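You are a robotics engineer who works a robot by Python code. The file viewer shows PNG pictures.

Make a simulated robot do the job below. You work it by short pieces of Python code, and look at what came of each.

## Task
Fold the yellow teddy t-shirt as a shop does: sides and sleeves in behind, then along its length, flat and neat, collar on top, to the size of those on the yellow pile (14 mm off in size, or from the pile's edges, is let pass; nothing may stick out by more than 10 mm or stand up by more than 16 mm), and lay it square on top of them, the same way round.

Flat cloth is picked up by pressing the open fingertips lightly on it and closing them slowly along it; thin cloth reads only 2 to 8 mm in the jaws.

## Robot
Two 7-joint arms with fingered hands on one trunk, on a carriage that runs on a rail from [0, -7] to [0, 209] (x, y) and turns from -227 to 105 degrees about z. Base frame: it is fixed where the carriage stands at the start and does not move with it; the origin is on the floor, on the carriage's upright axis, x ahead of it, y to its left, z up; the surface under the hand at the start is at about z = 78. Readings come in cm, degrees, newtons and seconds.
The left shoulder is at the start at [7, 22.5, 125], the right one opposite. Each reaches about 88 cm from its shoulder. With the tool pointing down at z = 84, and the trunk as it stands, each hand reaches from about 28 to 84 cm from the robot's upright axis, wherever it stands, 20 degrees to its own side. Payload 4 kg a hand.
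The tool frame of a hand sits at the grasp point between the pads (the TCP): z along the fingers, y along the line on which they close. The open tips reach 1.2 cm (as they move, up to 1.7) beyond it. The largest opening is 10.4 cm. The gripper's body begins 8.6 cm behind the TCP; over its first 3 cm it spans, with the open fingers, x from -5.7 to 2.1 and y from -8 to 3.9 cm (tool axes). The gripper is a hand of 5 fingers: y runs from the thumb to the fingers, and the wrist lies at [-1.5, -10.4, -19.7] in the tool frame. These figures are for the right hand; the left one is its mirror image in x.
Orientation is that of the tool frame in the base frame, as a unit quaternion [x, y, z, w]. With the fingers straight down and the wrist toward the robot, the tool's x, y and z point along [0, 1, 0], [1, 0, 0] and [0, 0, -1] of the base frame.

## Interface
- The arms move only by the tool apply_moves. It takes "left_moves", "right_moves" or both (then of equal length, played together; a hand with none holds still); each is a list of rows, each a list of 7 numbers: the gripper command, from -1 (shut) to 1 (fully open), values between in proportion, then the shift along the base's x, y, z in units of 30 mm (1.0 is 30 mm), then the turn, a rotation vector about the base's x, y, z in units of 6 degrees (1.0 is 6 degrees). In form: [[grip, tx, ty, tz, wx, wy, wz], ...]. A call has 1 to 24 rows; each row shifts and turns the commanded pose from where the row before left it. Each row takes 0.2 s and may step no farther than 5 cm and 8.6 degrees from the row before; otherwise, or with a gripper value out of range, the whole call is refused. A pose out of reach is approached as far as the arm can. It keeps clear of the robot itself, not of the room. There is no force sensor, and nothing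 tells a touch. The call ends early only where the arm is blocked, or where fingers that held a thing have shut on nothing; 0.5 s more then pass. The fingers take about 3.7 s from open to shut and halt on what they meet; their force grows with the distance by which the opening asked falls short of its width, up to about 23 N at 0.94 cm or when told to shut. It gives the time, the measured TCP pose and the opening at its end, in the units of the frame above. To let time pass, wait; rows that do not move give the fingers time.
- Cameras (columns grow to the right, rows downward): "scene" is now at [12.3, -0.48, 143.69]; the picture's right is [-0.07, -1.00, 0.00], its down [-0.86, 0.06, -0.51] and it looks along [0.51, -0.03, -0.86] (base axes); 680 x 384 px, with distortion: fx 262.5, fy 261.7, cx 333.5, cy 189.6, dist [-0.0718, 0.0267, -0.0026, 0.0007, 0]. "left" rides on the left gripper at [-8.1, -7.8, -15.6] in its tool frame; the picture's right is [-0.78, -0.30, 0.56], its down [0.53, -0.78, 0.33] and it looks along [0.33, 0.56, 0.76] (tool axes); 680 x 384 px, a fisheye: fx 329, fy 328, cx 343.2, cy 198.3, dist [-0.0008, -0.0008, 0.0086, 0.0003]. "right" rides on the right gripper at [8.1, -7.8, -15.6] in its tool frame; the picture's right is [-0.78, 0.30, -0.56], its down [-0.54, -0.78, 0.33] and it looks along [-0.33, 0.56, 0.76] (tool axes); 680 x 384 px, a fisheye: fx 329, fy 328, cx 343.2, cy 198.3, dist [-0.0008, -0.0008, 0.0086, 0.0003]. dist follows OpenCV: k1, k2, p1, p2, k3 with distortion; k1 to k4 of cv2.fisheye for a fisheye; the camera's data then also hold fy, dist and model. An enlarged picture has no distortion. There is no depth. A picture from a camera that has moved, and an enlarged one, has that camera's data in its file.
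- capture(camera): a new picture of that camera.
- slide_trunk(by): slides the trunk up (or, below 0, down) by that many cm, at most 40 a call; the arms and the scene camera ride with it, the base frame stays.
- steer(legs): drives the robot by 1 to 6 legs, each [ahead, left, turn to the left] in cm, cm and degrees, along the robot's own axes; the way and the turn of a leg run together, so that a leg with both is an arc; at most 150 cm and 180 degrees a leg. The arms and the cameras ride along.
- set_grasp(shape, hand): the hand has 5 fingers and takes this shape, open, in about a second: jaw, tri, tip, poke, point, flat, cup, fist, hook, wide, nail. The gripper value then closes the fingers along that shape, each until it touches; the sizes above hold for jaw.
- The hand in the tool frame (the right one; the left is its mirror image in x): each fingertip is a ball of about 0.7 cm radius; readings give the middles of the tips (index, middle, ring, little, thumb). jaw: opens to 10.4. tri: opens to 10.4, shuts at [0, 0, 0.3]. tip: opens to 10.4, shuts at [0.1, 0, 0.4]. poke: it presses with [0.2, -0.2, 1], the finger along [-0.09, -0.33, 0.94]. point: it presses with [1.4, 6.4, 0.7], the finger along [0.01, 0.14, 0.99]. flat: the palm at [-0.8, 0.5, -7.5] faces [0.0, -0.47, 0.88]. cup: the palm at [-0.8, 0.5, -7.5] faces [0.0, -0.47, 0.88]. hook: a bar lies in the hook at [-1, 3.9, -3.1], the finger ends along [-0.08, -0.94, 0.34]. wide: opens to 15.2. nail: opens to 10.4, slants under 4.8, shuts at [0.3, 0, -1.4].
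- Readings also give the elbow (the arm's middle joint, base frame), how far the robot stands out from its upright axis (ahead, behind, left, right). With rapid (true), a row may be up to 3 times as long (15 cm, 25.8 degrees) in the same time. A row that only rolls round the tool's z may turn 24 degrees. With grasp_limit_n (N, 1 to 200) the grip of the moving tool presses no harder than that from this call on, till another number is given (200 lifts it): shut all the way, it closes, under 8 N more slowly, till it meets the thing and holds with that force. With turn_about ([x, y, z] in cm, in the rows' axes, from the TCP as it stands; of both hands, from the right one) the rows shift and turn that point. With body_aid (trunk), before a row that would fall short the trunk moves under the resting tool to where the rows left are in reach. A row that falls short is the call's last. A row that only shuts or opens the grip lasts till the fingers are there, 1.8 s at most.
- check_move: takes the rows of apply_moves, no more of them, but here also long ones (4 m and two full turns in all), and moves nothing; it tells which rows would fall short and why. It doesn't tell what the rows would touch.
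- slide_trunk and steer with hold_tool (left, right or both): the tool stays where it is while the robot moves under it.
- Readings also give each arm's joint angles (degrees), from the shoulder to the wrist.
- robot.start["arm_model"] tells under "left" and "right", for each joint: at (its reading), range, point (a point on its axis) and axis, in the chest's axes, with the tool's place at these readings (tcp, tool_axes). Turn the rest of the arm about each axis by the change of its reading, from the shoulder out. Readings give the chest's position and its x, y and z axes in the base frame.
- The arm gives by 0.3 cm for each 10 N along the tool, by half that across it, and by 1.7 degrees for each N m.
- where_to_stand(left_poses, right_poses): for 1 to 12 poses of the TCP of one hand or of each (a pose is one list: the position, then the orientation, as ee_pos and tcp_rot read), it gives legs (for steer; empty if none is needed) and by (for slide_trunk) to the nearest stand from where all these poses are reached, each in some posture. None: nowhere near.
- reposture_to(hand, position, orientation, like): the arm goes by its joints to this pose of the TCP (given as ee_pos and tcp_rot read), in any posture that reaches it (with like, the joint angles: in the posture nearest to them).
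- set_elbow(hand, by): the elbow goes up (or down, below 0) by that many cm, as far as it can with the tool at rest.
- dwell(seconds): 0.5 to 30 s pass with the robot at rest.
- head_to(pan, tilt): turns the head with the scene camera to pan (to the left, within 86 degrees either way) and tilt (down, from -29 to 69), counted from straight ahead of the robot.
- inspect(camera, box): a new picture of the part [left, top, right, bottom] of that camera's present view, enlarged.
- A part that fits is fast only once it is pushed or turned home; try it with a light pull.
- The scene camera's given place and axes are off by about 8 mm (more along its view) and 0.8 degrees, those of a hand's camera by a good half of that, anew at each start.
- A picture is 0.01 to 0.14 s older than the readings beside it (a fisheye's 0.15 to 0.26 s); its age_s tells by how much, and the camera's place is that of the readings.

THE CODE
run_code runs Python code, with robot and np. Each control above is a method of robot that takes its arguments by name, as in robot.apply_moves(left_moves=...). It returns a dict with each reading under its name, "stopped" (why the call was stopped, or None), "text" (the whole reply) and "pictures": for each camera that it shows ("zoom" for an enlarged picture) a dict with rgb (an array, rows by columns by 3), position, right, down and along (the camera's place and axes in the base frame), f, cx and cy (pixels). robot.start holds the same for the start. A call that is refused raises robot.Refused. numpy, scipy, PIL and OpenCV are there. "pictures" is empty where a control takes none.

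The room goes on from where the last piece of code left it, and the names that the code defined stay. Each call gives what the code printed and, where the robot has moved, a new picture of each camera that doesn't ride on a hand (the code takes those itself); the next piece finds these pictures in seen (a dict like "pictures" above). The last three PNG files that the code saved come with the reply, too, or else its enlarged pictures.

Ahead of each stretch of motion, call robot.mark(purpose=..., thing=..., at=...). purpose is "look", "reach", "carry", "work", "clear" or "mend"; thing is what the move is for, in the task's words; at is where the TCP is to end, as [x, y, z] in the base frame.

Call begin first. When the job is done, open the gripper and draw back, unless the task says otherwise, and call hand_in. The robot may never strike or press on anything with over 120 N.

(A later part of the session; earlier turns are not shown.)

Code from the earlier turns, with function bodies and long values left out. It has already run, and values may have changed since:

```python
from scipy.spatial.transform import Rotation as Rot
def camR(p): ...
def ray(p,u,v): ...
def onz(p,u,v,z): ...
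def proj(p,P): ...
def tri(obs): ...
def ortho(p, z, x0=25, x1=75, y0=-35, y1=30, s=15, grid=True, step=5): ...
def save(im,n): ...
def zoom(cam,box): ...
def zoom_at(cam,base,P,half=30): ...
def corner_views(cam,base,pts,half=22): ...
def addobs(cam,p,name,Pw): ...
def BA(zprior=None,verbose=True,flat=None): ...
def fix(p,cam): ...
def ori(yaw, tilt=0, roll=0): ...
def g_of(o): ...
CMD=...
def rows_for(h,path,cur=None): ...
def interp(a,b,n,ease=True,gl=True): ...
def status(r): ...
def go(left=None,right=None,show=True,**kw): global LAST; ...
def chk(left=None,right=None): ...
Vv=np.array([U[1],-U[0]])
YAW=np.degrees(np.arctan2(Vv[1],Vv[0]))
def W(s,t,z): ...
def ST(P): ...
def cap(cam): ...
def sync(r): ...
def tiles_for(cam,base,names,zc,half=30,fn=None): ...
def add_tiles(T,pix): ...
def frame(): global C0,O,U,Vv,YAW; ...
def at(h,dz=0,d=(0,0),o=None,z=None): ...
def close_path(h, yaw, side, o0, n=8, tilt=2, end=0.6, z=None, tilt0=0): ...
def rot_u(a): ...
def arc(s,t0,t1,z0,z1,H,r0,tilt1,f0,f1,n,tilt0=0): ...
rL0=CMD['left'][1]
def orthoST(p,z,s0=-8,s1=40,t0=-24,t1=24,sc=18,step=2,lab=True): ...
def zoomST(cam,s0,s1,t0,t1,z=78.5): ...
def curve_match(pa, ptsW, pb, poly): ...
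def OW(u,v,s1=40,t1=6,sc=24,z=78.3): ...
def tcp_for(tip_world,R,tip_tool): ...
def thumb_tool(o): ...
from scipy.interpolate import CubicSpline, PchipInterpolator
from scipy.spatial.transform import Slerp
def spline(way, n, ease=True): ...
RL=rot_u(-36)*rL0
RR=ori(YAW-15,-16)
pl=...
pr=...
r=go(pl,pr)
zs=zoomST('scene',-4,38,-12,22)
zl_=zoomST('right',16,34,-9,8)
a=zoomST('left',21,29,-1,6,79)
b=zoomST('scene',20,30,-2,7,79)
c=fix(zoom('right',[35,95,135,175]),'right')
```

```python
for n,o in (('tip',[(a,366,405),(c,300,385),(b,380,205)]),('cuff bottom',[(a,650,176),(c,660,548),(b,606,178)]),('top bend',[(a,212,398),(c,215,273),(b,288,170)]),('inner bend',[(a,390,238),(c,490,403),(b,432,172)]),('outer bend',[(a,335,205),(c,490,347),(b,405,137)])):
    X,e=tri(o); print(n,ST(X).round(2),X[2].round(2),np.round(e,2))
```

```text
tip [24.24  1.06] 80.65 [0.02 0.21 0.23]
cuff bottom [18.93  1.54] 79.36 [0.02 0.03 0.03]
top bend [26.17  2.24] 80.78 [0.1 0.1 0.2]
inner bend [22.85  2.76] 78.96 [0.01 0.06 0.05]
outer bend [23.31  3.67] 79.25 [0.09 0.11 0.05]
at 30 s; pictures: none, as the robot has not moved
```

```python
Rb=ori(YAW-5,22)
def thp(s,t,z,R=Rb,o=3.6): return (tcp_for(W(s,t,z),R,thumb_tool(o)),R,o)
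p1=spline([tuple(CMD['left']),thp(23.6,0.2,83.5,ori(YAW-5,10)),thp(23.2,-0.9,80.3)],9)
p2=[thp(23.2+3.3*f,-0.9+6.9*f,80.25-0.35*f) for f in np.linspace(0,1,8)[1:]]
Lh=(W(25.8,18.9,82),ori(YAW-5,1.5),3.1); Rh=(W(3.0,10.9,82),ori(YAW+3,1.5),3.1)
p3=spline([p2[-1],thp(26.5,8.5,81.3,ori(YAW-5,17)),(W(26,16,82.6),ori(YAW-5,6),3.1),Lh],8)
pr=[tuple(CMD['right'])]*14+interp(CMD['right'],Rh,10,gl=False)
c=chk(p1+p2+p3,pr)
if 'every row is in reach' in c['text']:
    robot.mark(purpose='mend',thing='brush the near sleeve tip of the yellow t-shirt flat',at=p2[-1][0].tolist())
    r=go(p1+p2,None,show=False)
    robot.mark(purpose='reach',thing='far sleeve and far hem corner of the yellow t-shirt',at=Lh[0].tolist())
    r=go(p3,interp(CMD['right'],Rh,8,gl=False)); print(r['stands out'],r['chest position'])
    zs=zoomST('scene',-4,38,-12,22); save(orthoST(zs,78.4,-6,40,-12,24,22),'a.png')
    save(np.vstack([cap('left')['rgb'],cap('right')['rgb']]),'b.png')
```

```text
every row is in reach
left fingertips at the last pose, as now bent (base frame): [[74.9, 1.0, 81.7], [75.3, 2.6, 81.7], [75.8, 4.2, 82.1], [76.2, 5.7, 83.3], [70.7, 2.6, 81.6]]
right fingertips at the last pose, as now bent (base frame): [[64.1, -18.9, 81.6], [63.9, -20.5, 81.6], [63.8, -22.2, 82.0], [63.8, -23.7, 83.2], [59.5, -19.0, 81.6]]
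t 36.2 stopped None
left [72.89, 2.1, 82.04] err [-0.11 -0.11  0.04] [ 0.2  0.  -0. ] open 3.09 elbow [41.5, 29.5, 107.1]
    tips [[-0.58, 2.3, 0.43], [1.12, 2.29, 0.38], [2.64, 2.27, -0.05], [4.15, 2.48, -1.27], [-0.01, -2.46, 0.32]] z [81.67, 81.72, 82.16, 83.38, 81.66]
right [61.68, -19.36, 81.97] err [-0.06 -0.19 -0.03] [-0.2  0.1 -0.1] open 2.91 elbow [19.3, -26.2, 100.3]
    tips [[0.64, 2.28, 0.35], [-1.14, 2.14, 0.41], [-2.78, 2.29, -0.01], [-4.31, 2.48, -1.2], [0.01, -2.26, 0.33]] z [81.67, 81.62, 82.04, 83.24, 81.59]
[79.0, 69.0, 215.0, 43.0] [0.04, 11.88, 125.09]
at 36 s; pictures: scene, a.png, b.png
```

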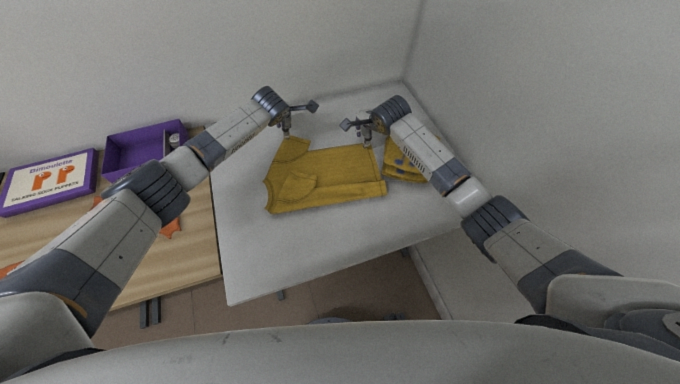

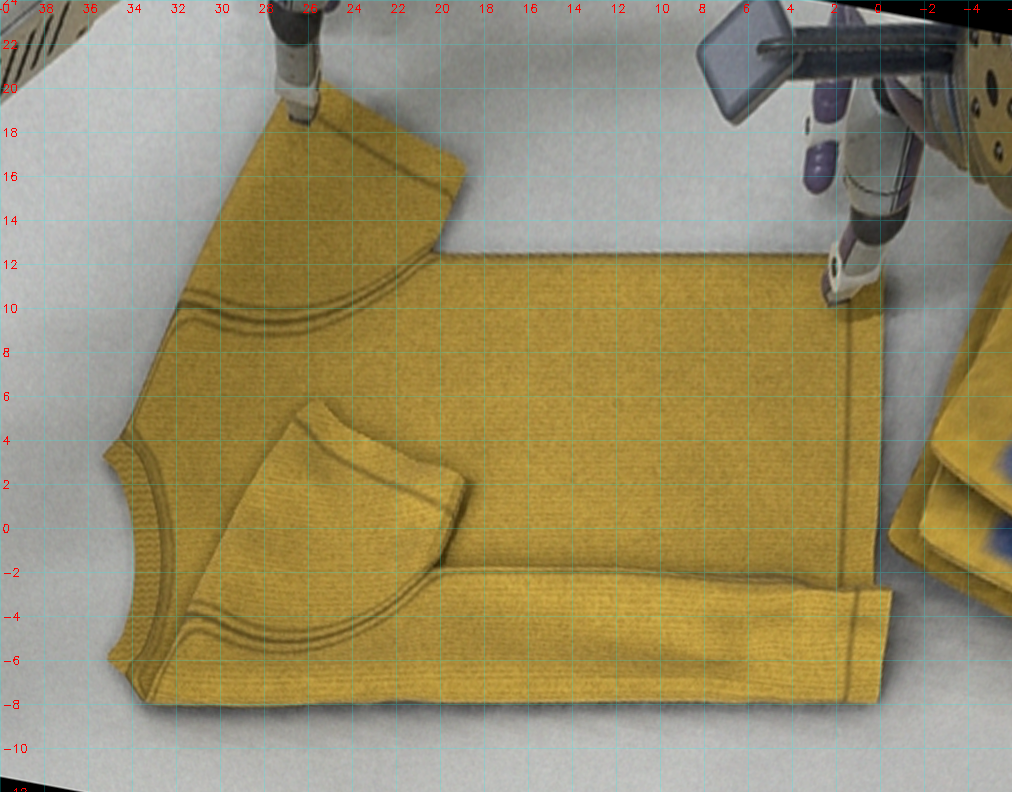

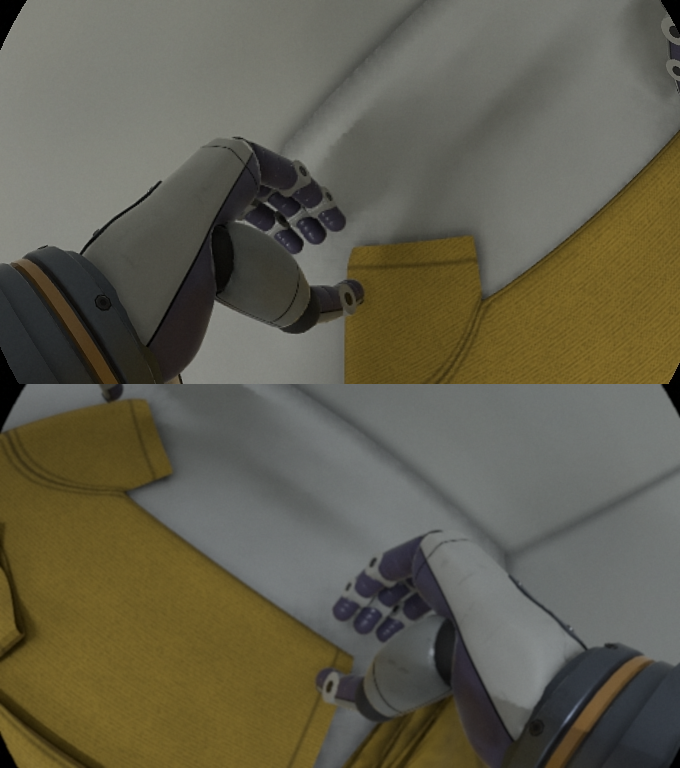

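```python
Lq=fix(cap('left'),'left'); Rq_=fix(cap('right'),'right')
print('sleeve corner',ST(onz(Lq,353,247,78.35)).round(2),ST(onz(Lq,473,236,78.4)).round(2),'hem',ST(onz(Rq_,353,271,78.3)).round(2),ST(onz(Rq_,300,239,78.3)).round(2))
Ld=(W(25.8,18.95,79.1),ori(YAW-5,1.5),3.1); Rd=(W(3.0,11.0,79.1),ori(YAW+3,1.5),3.1)
r=go(interp(CMD['left'],Ld,5),interp(CMD['right'],Rd,5),grasp_limit_n=8)
a=zoom('left',[250,170,450,340]); b=zoom('right',[260,180,460,350]); save(np.hstack([a['rgb'],b['rgb']]),'a.png')
```

```text
sleeve corner [26.17 20.7 ] [18.88 16.23] hem [ 0.1  12.62] [ 4.96 12.43]
t 37.6 stopped None
left [72.9, 2.07, 79.39] err [-0.15 -0.13  0.29] [ 0.2  0.  -0. ] open 3.09 elbow [40.9, 28.2, 106.4]
    tips [[-0.58, 2.3, 0.43], [1.12, 2.29, 0.38], [2.64, 2.27, -0.05], [4.15, 2.48, -1.27], [0.06, -2.24, 0.27]] z [79.02, 79.07, 79.51, 80.73, 79.06]
right [61.72, -19.33, 79.33] err [-0.12 -0.15  0.23] [-0.2  0.1 -0.1] open 2.97 elbow [19.4, -25.7, 100.1]
    tips [[0.64, 2.28, 0.35], [-1.14, 2.14, 0.41], [-2.78, 2.29, -0.01], [-4.31, 2.48, -1.2], [0.01, -2.26, 0.33]] z [79.03, 78.98, 79.4, 80.6, 78.95]
at 38 s; pictures: scene, a.png
```

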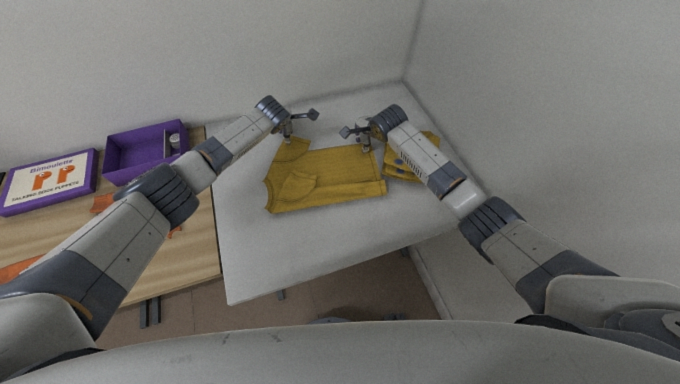

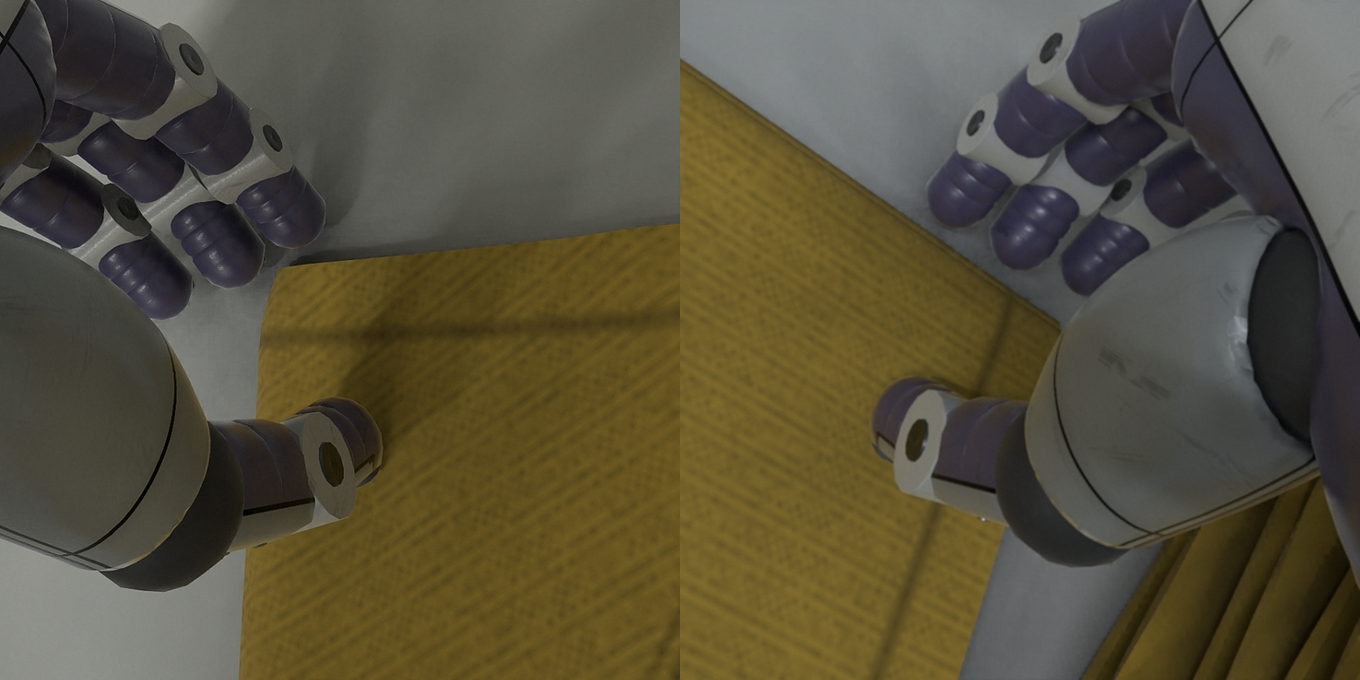

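```python
def close2(h,yaw,side,o0,os,tilt,z,end=0.4):
    p0=CMD[h][0].copy(); p0[2]=z; d=np.array([np.cos(np.radians(yaw)),np.sin(np.radians(yaw)),0])
    return [(p0+d*side*(o0-max(o,end))/2,ori(yaw,tilt),o) for o in os]
robot.mark(purpose='work',thing='pinch the far sleeve and far hem corner of the yellow t-shirt',at=W(25.8,17.6,79.15).tolist())
os_=[3.1,2.7,2.3,1.9,1.5,1.1,0.7,0.3,0,0,0]
r=go(close2('left',YAW-5,-1,3.1,os_,-1,79.15),close2('right',YAW+3,-1,3.0,os_,-1,79.12),grasp_limit_n=8)
a=zoom('left',[250,170,450,340]); b=zoom('right',[260,180,460,350]); save(np.hstack([a['rgb'],b['rgb']]),'a.png')
a=zoomST('left',-1,8,7,15); b=zoomST('right',21,30,14,22);  save(np.hstack([a['rgb'],b['rgb']]),'b.png')
```

```text
t 41.5 stopped None
left [71.68, 2.46, 79.18] err [-0.06 -0.06  0.03] [ 0.2 -0.2 -0. ] open 1.08 elbow [41.0, 29.1, 106.4]
    tips [[-0.57, 1.01, 0.3], [1.04, 0.98, 0.34], [2.74, 0.72, 0.0], [4.33, 0.94, -1.2], [-0.18, -0.5, 0.03]] z [78.86, 78.83, 79.18, 80.38, 79.16]
right [60.51, -19.12, 79.13] err [-0.04 -0.06  0.01] [-0.2 -0.  -0.1] open 0.66 elbow [19.0, -26.0, 100.0]
    tips [[0.53, 1.0, 0.31], [-1.14, 0.99, 0.29], [-2.84, 0.66, -0.03], [-4.37, 0.79, -1.23], [0.1, -0.52, 0.08]] z [78.8, 78.83, 79.16, 80.36, 79.06]
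at 41 s; pictures: scene, a.png, b.png
```

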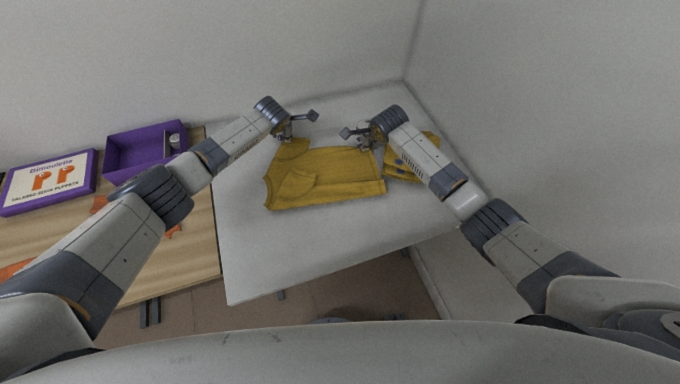

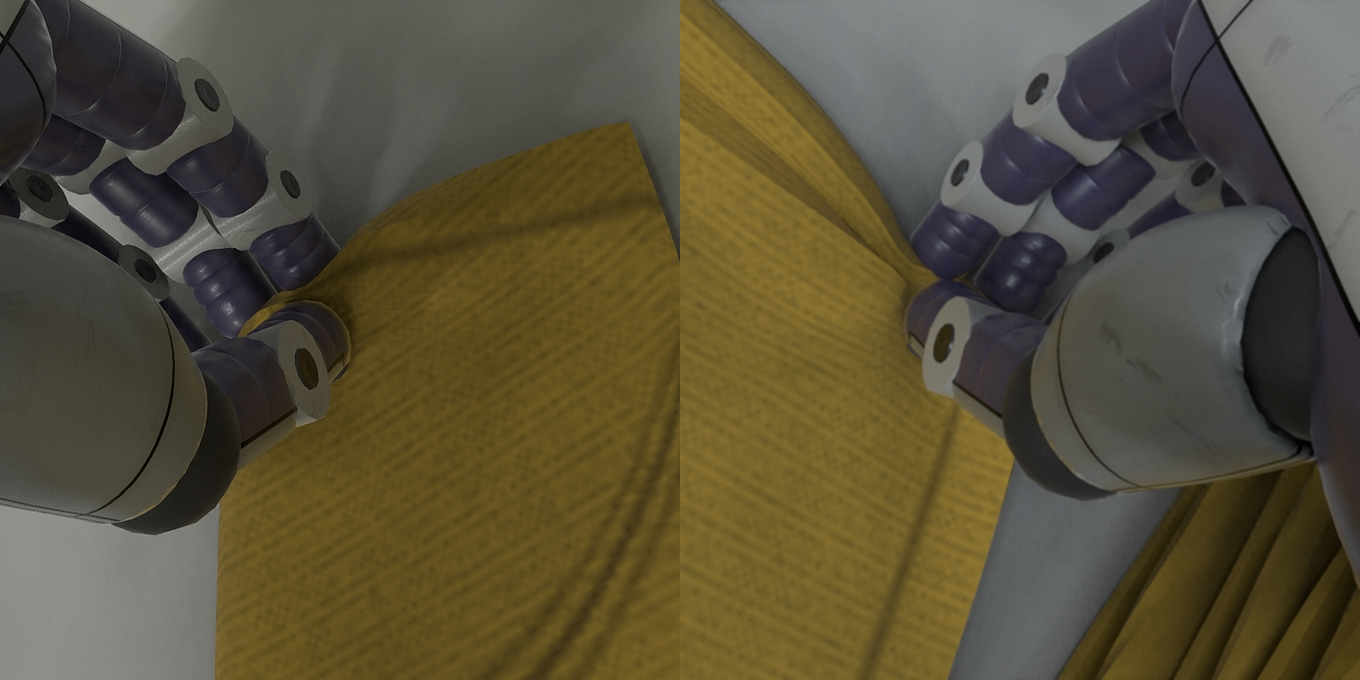

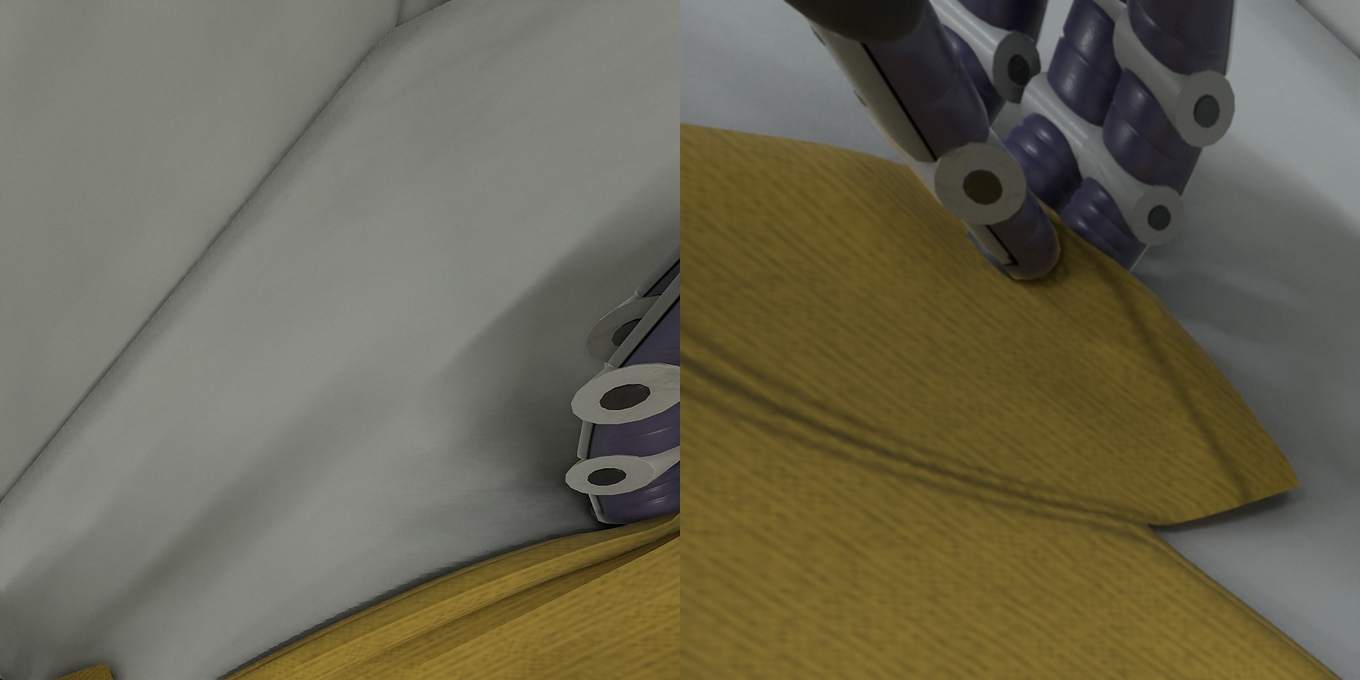

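```python
zs=zoomST('scene',-4,38,-12,22); save(orthoST(zs,78.4,-6,40,-12,24,22),'a.png')
sL,tL=ST(CMD['left'][0]); sR,tR=ST(CMD['right'][0]); rL0=CMD['left'][1]; rR0=CMD['right'][1]; print(sL,tL,sR,tR)
robot.mark(purpose='work',thing='fold the far side and sleeve of the yellow t-shirt in',at=W(25.6,-4,81).tolist())
pl=[(W(sL,tL-d,z),rot_u(a)*rL0,0) for d,z,a in((0,79.6,0),(0.1,80.4,1),(0.3,81.3,2),(0.6,82.3,3.5))]
pr=[(W(sR,tR-d,z),rot_u(a)*rR0,0) for d,z,a in((0,79.4,0),(0.05,79.9,1),(0.15,80.4,2),(0.35,80.9,3.5))]
r=go(pl,pr)
a=zoom('left',[250,170,450,340]); b=zoom('right',[260,180,460,350]); save(np.hstack([a['rgb'],b['rgb']]),'b.png')
zs=zoomST('scene',-4,38,-12,22); save(orthoST(zs,78.4,-6,40,-12,24,22),'c.png')
```

```text
25.917660252709336 17.605137157576138 2.931963256884173 9.70178160481906
t 43.6 stopped None
left [71.06, 2.56, 82.29] err [-0.09 -0.05 -0.01] [ 0.1  0.1 -0. ] open 0.54 elbow [41.1, 31.6, 106.3]
    tips [[-0.63, 1.0, 0.35], [1.08, 0.78, 0.27], [2.72, 0.61, -0.04], [4.33, 0.7, -1.24], [-0.11, -0.43, 0.09]] z [81.98, 82.06, 82.37, 83.58, 82.18]
right [60.18, -18.98, 80.92] err [-0.02  0.03  0.02] [-0.1  0.1 -0.1] open 0.75 elbow [17.7, -26.7, 99.5]
    tips [[0.53, 1.0, 0.31], [-1.13, 0.9, 0.26], [-2.84, 0.48, 0.0], [-4.28, 0.67, -1.26], [0.0, -0.34, 0.16]] z [80.65, 80.7, 80.95, 82.23, 80.75]
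at 44 s; pictures: scene, a.png, b.png, c.png
```

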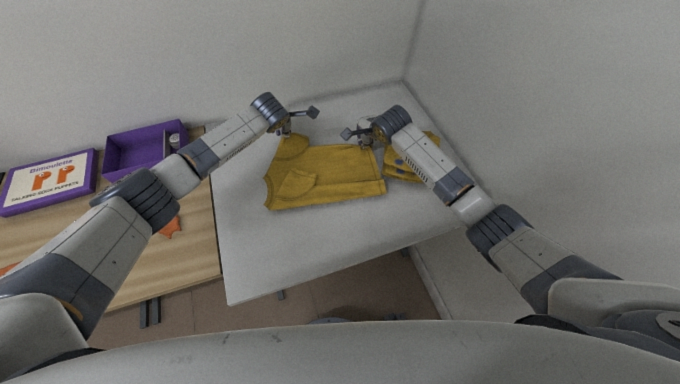

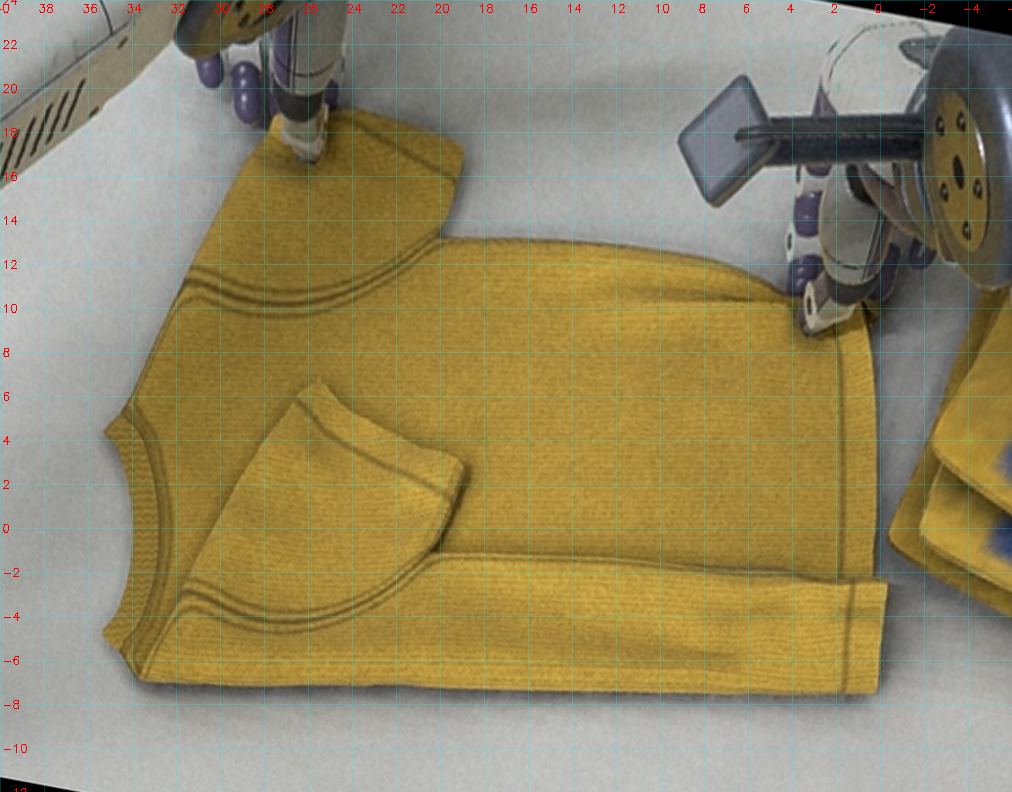

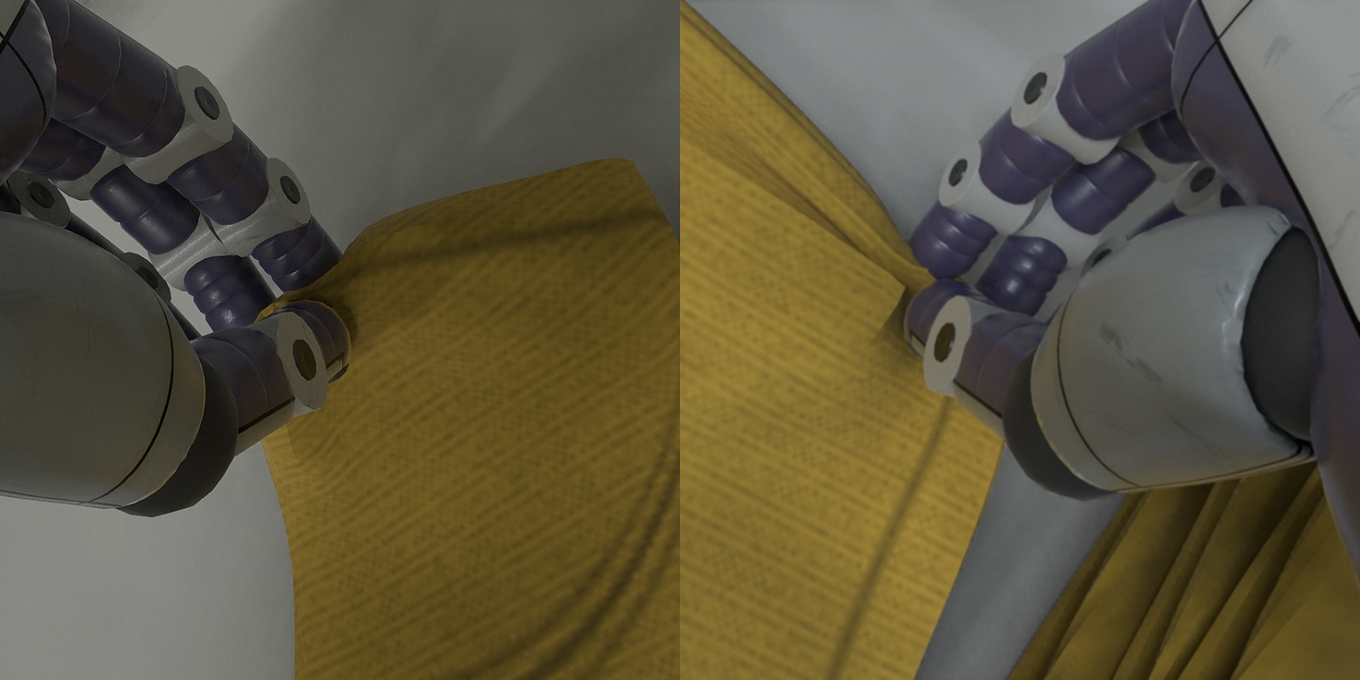

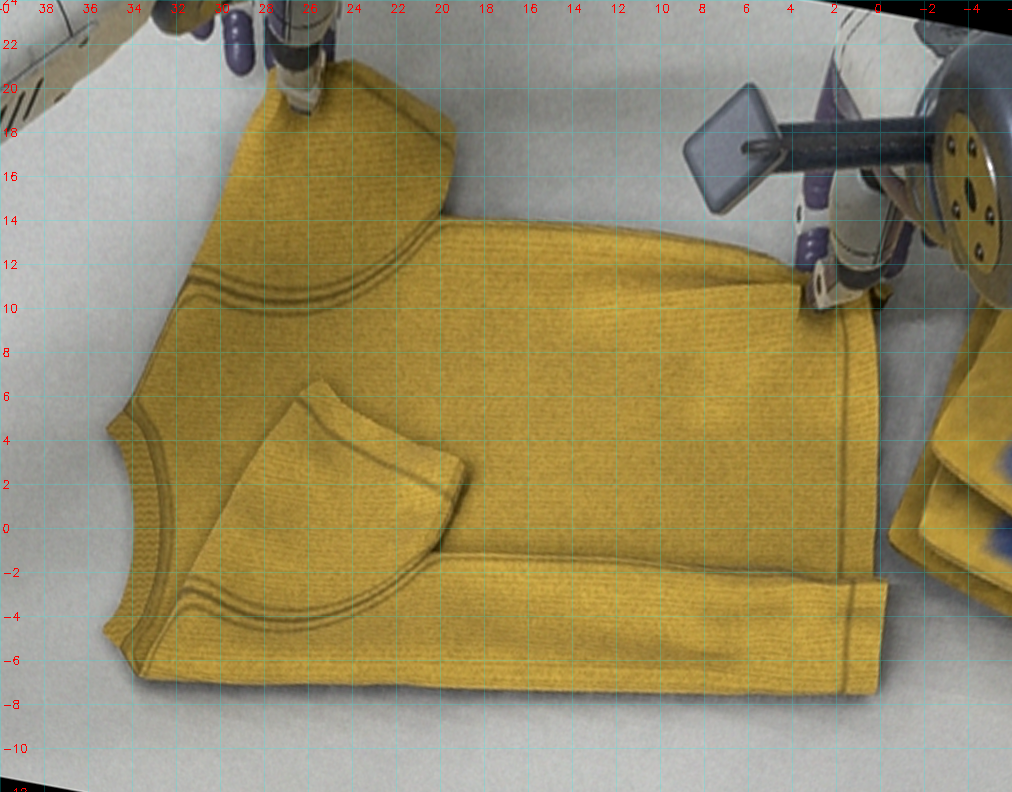

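```python
def rot_v(a): return Rot.from_rotvec(np.radians(a)*np.array([Vv[0],Vv[1],0]))
pl=[];pr=[]
N=12
for i in range(1,N+1):
    f=0.13+(0.81-0.13)*i/N; a=np.pi*f
    pl.append((W(25.85,7.6+9.75*np.cos(a)*(1 if f>0.5 else 1.02),79.2+0.6*f+8.6*np.sin(a)),rot_u(3.5+27*i/N)*rL0,0))
    fr=0.2+(0.76-0.2)*i/N; a=np.pi*fr
    pr.append((W(2.95+0.15*i/N,7.15+2.7*np.cos(a),79.2+0.6*fr+2.45*np.sin(a)),rot_v(-6*i/N)*rot_u(3.5+27*i/N)*rR0,0))
print([(*ST(p[0]).round(1),p[0][2].round(1)) for p in (pl[0],pl[-1],pr[0],pr[-1])])
c=chk(pl,pr)
if 'every row is in reach' in c['text']:
    r=go(pl,pr); print(r['stands out'])
    zs=zoomST('scene',-4,38,-12,16); save(orthoST(zs,78.6,-6,40,-12,18,22),'a.png')
    save(np.vstack([cap('left')['rgb'],cap('right')['rgb']]),'b.png')
```

```text
[(np.float64(25.8), np.float64(15.9), np.float64(84.1)), (np.float64(25.8), np.float64(-0.5), np.float64(84.5)), (np.float64(3.0), np.float64(9.1), np.float64(81.1)), (np.float64(3.1), np.float64(5.2), np.float64(81.3))]
every row is in reach
left fingertips at the last pose, as now bent (base frame): [[54.7, 4.2, 84.6], [54.9, 5.9, 84.7], [54.8, 7.5, 84.9], [54.7, 9.1, 86.0], [53.4, 5.0, 84.2]]
right fingertips at the last pose, as now bent (base frame): [[57.2, -17.7, 81.5], [56.9, -19.4, 81.7], [56.2, -21.0, 81.9], [55.7, -22.3, 83.2], [55.8, -18.2, 81.0]]
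t 46.7 stopped None
left [53.73, 5.02, 84.48] err [-0.13 -0.09 -0.04] [-0.   0.2  0.1] open 0.51 elbow [33.3, 41.9, 100.0]
    tips [[-0.63, 1.0, 0.35], [1.08, 0.78, 0.27], [2.67, 0.53, -0.06], [4.33, 0.57, -1.12], [-0.08, -0.41, 0.03]] z [84.64, 84.67, 84.91, 85.92, 84.25]
right [56.13, -18.22, 81.34] err [0.03 0.01 0.01] [ 0.1 -0.3  0.1] open 0.75 elbow [6.8, -25.5, 94.5]
    tips [[0.53, 1.0, 0.31], [-1.15, 0.8, 0.17], [-2.84, 0.48, 0.0], [-4.28, 0.67, -1.26], [0.0, -0.34, 0.16]] z [81.49, 81.73, 81.94, 83.3, 81.04]
[65.0, 69.0, 215.0, 43.0]
at 47 s; pictures: scene, a.png, b.png
```

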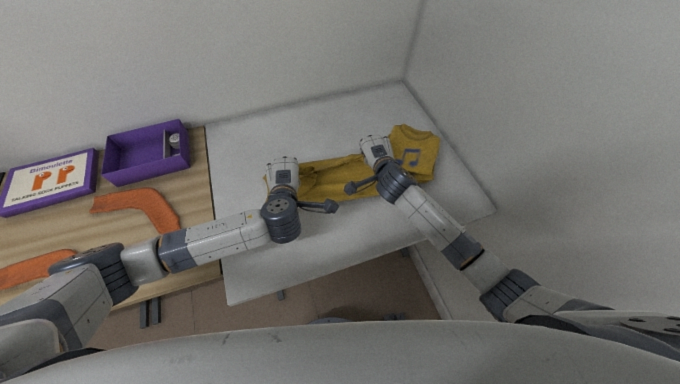

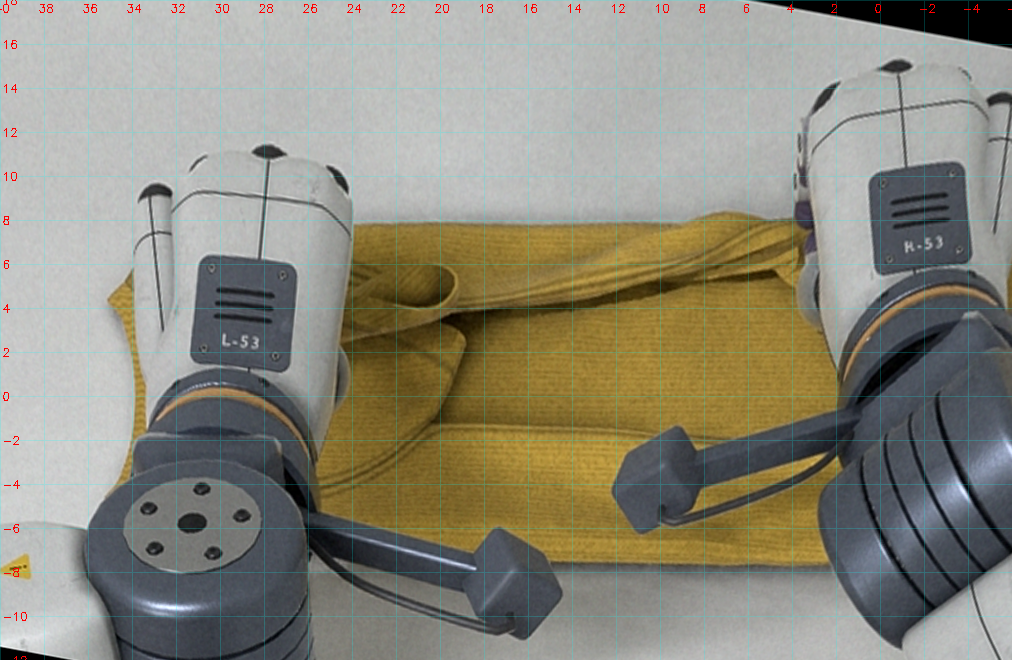

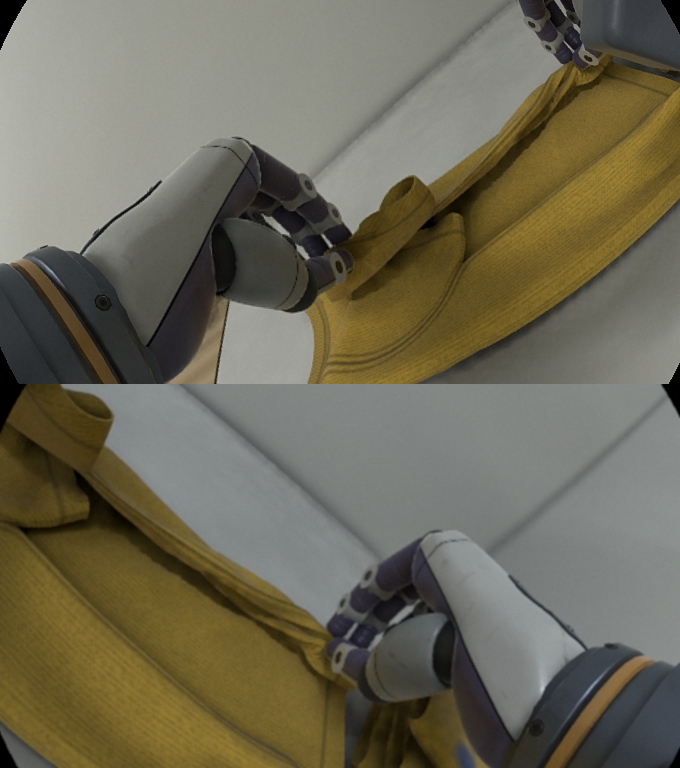

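```python
a=zoom('left',[300,150,480,320]); b=zoom('right',[130,120,380,330]); c_=zoom('left',[470,20,640,190]); d_=zoomST('right',16,34,-3,9,81)
save(np.hstack([a['rgb'],c_['rgb']]),'a.png'); save(np.hstack([b['rgb'],d_['rgb']]),'b.png')
```

```text
at 47 s; pictures: a.png, b.png
```

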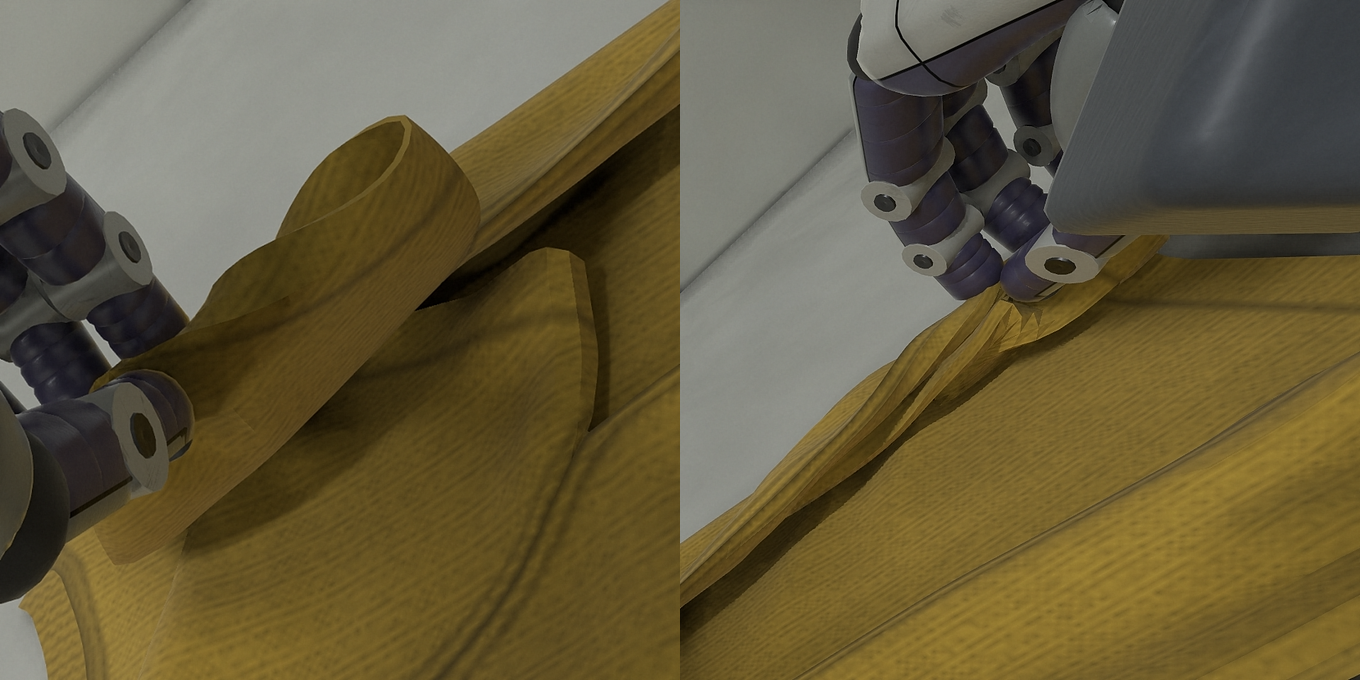

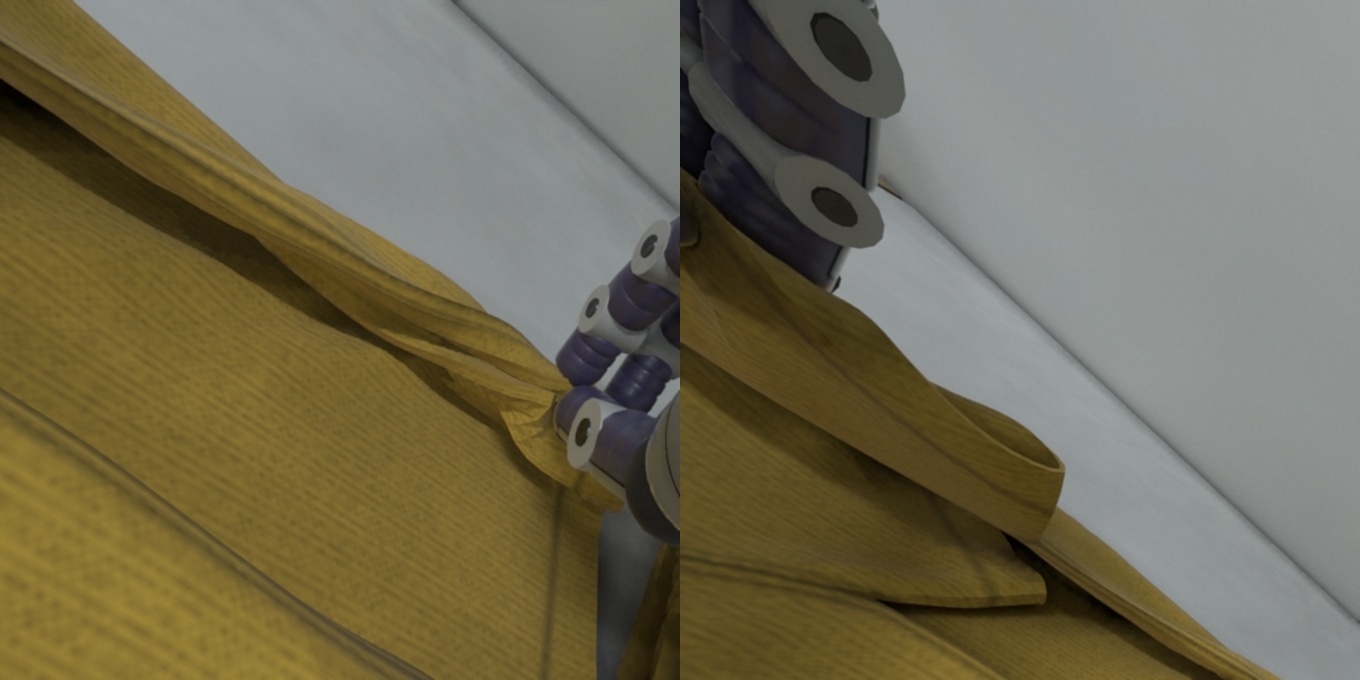

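```python
pl=interp(CMD['left'],(W(25.8,-2.5,81.4),rot_u(43)*rL0,0),6)
pr=interp(CMD['right'],(W(3.15,3.6,80.7),rot_v(-10)*rot_u(43)*rR0,0),6)
c=chk(pl,pr)
if 'every row is in reach' in c['text']:
    r=go(pl,pr); print(r['stands out'])
    zs=zoomST('scene',-4,38,-12,16); save(orthoST(zs,78.6,-6,40,-12,18,22),'a.png')
    a=zoom('left',[300,150,480,320]); b=zoom('right',[130,120,380,330])
    save(np.hstack([a['rgb'],b['rgb']]),'b.png')
    save(np.vstack([cap('left')['rgb'],cap('right')['rgb']]),'c.png')
```

```text
every row is in reach
left fingertips at the last pose, as now bent (base frame): [[52.6, 4.4, 81.7], [52.8, 6.1, 81.8], [52.7, 7.8, 81.9], [52.3, 9.4, 82.9], [51.5, 5.2, 81.0]]
right fingertips at the last pose, as now bent (base frame): [[55.5, -17.4, 81.0], [55.1, -19.1, 81.3], [54.6, -20.7, 81.6], [53.8, -21.9, 82.9], [54.3, -17.9, 80.3]]
t 48.6 stopped None
left [51.71, 5.26, 81.4] err [-0.13 -0.1   0.  ] [ 0.2 -0.2  0.2] open 0.51 elbow [30.7, 41.4, 97.9]
    tips [[-0.63, 1.0, 0.35], [1.08, 0.78, 0.27], [2.67, 0.53, -0.06], [4.33, 0.57, -1.12], [-0.08, -0.41, 0.03]] z [81.77, 81.79, 81.97, 82.89, 81.1]
right [54.55, -17.97, 80.68] err [ 0.01 -0.03 -0.02] [-0.  -0.2  0.2] open 0.75 elbow [2.1, -19.5, 92.0]
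    tips [[0.53, 1.0, 0.31], [-1.15, 0.8, 0.17], [-2.84, 0.48, 0.0], [-4.28, 0.67, -1.26], [0.0, -0.34, 0.16]] z [80.99, 81.32, 81.59, 82.93, 80.34]
[63.0, 69.0, 215.0, 43.0]
at 49 s; pictures: scene, a.png, b.png, c.png
```

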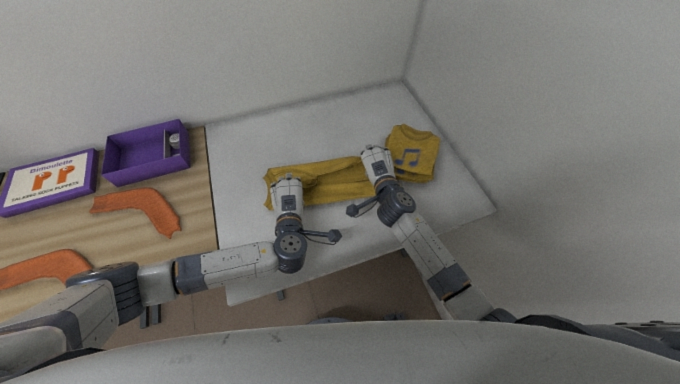

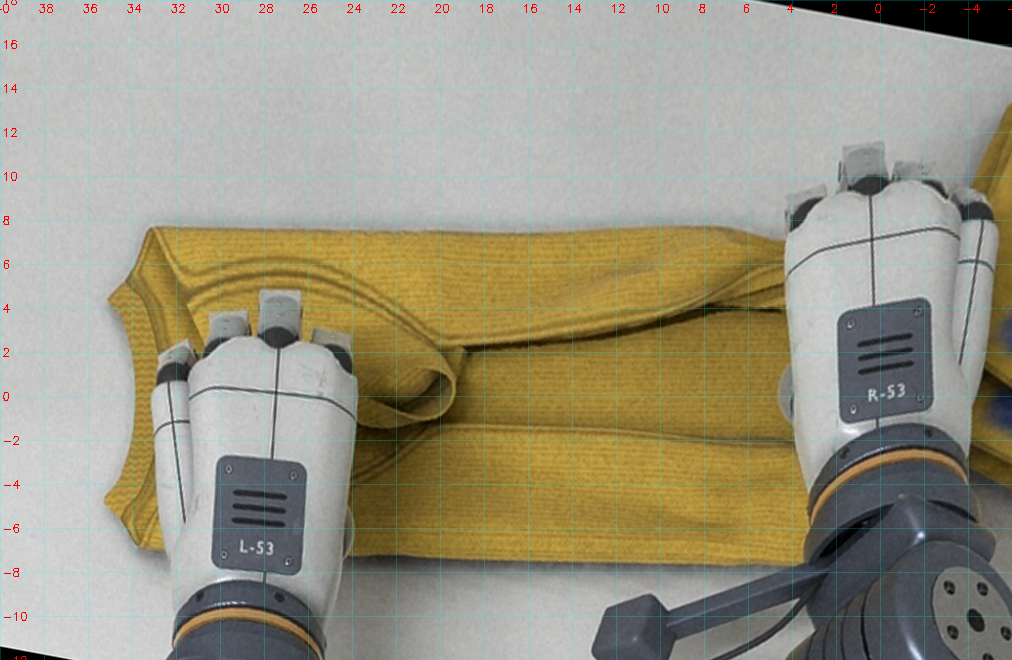

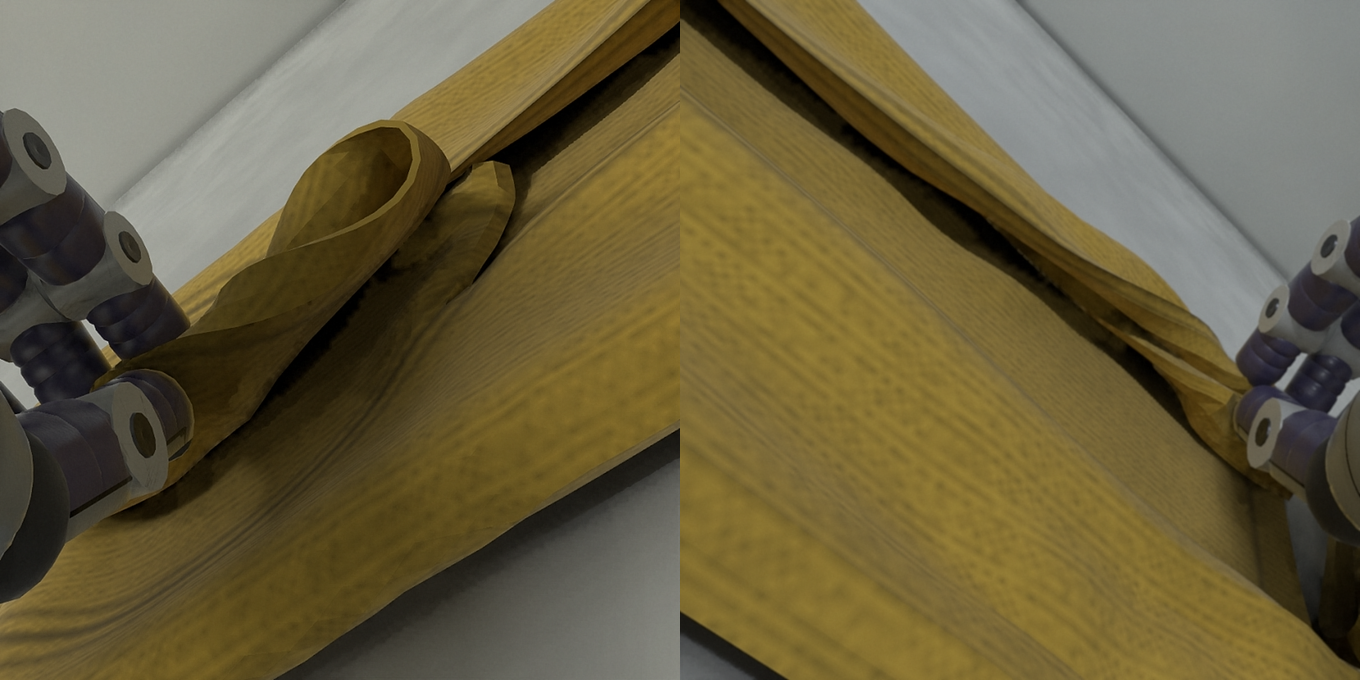

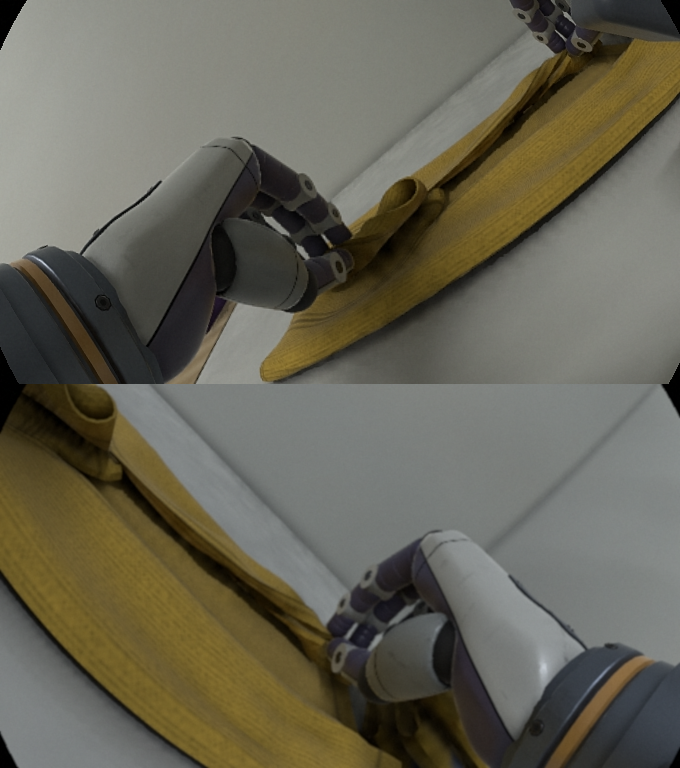

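```python
robot.mark(purpose='clear',thing='let go of the far side of the yellow t-shirt',at=W(25.8,-6,81.5).tolist())
RL=CMD['left'][1]; RR=CMD['right'][1]
pl=[(W(25.8,-2.5,81.4),RL,1.0),(W(25.8,-2.5,81.5),RL,2.0),(W(25.8,-2.55,81.6),RL,2.6),(W(25.8,-2.6,81.6),RL,2.6),(W(25.8,-3.1,81.55),rot_u(39)*rL0,2.6),(W(25.8,-3.6,81.45),rot_u(35)*rL0,2.6)]
pr=[(W(3.15,3.6,80.7),RR,1.0),(W(3.15,3.6,80.8),RR,2.0),(W(3.15,3.55,80.95),RR,2.6),(W(3.15,3.5,81),RR,2.6),(W(3.3,3.1,80.95),rot_v(-10)*rot_u(39)*rR0,2.6),(W(3.5,2.7,80.9),rot_v(-10)*rot_u(35)*rR0,2.6)]
r=go(pl,pr)
zs=zoomST('scene',-4,38,-12,16); save(orthoST(zs,78.6,-6,40,-12,18,22),'a.png')
a=zoom('left',[300,150,480,320]); b=zoom('right',[170,130,400,340])
save(np.hstack([a['rgb'],b['rgb']]),'b.png')
```

```text
t 51.4 stopped None
left [50.78, 5.43, 81.51] err [ 0.03 -0.09  0.06] [ 0.2 -0.2  0.2] open 2.4 elbow [31.0, 42.0, 98.3]
    tips [[-0.67, 1.98, 0.42], [1.09, 1.98, 0.39], [2.63, 2.02, 0.04], [4.32, 2.17, -1.29], [-0.03, -2.06, 0.26]] z [82.23, 82.35, 82.75, 84.03, 80.14]
right [53.76, -17.46, 80.85] err [ 0.06  0.01 -0.05] [ 0.1 -0.2  0.2] open 2.28 elbow [3.5, -23.7, 93.3]
    tips [[0.67, 2.02, 0.4], [-1.09, 2.06, 0.42], [-2.89, 2.03, -0.02], [-4.27, 2.24, -1.21], [-0.03, -2.06, 0.31]] z [81.49, 81.85, 82.55, 83.91, 79.48]
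at 52 s; pictures: scene, a.png, b.png
```

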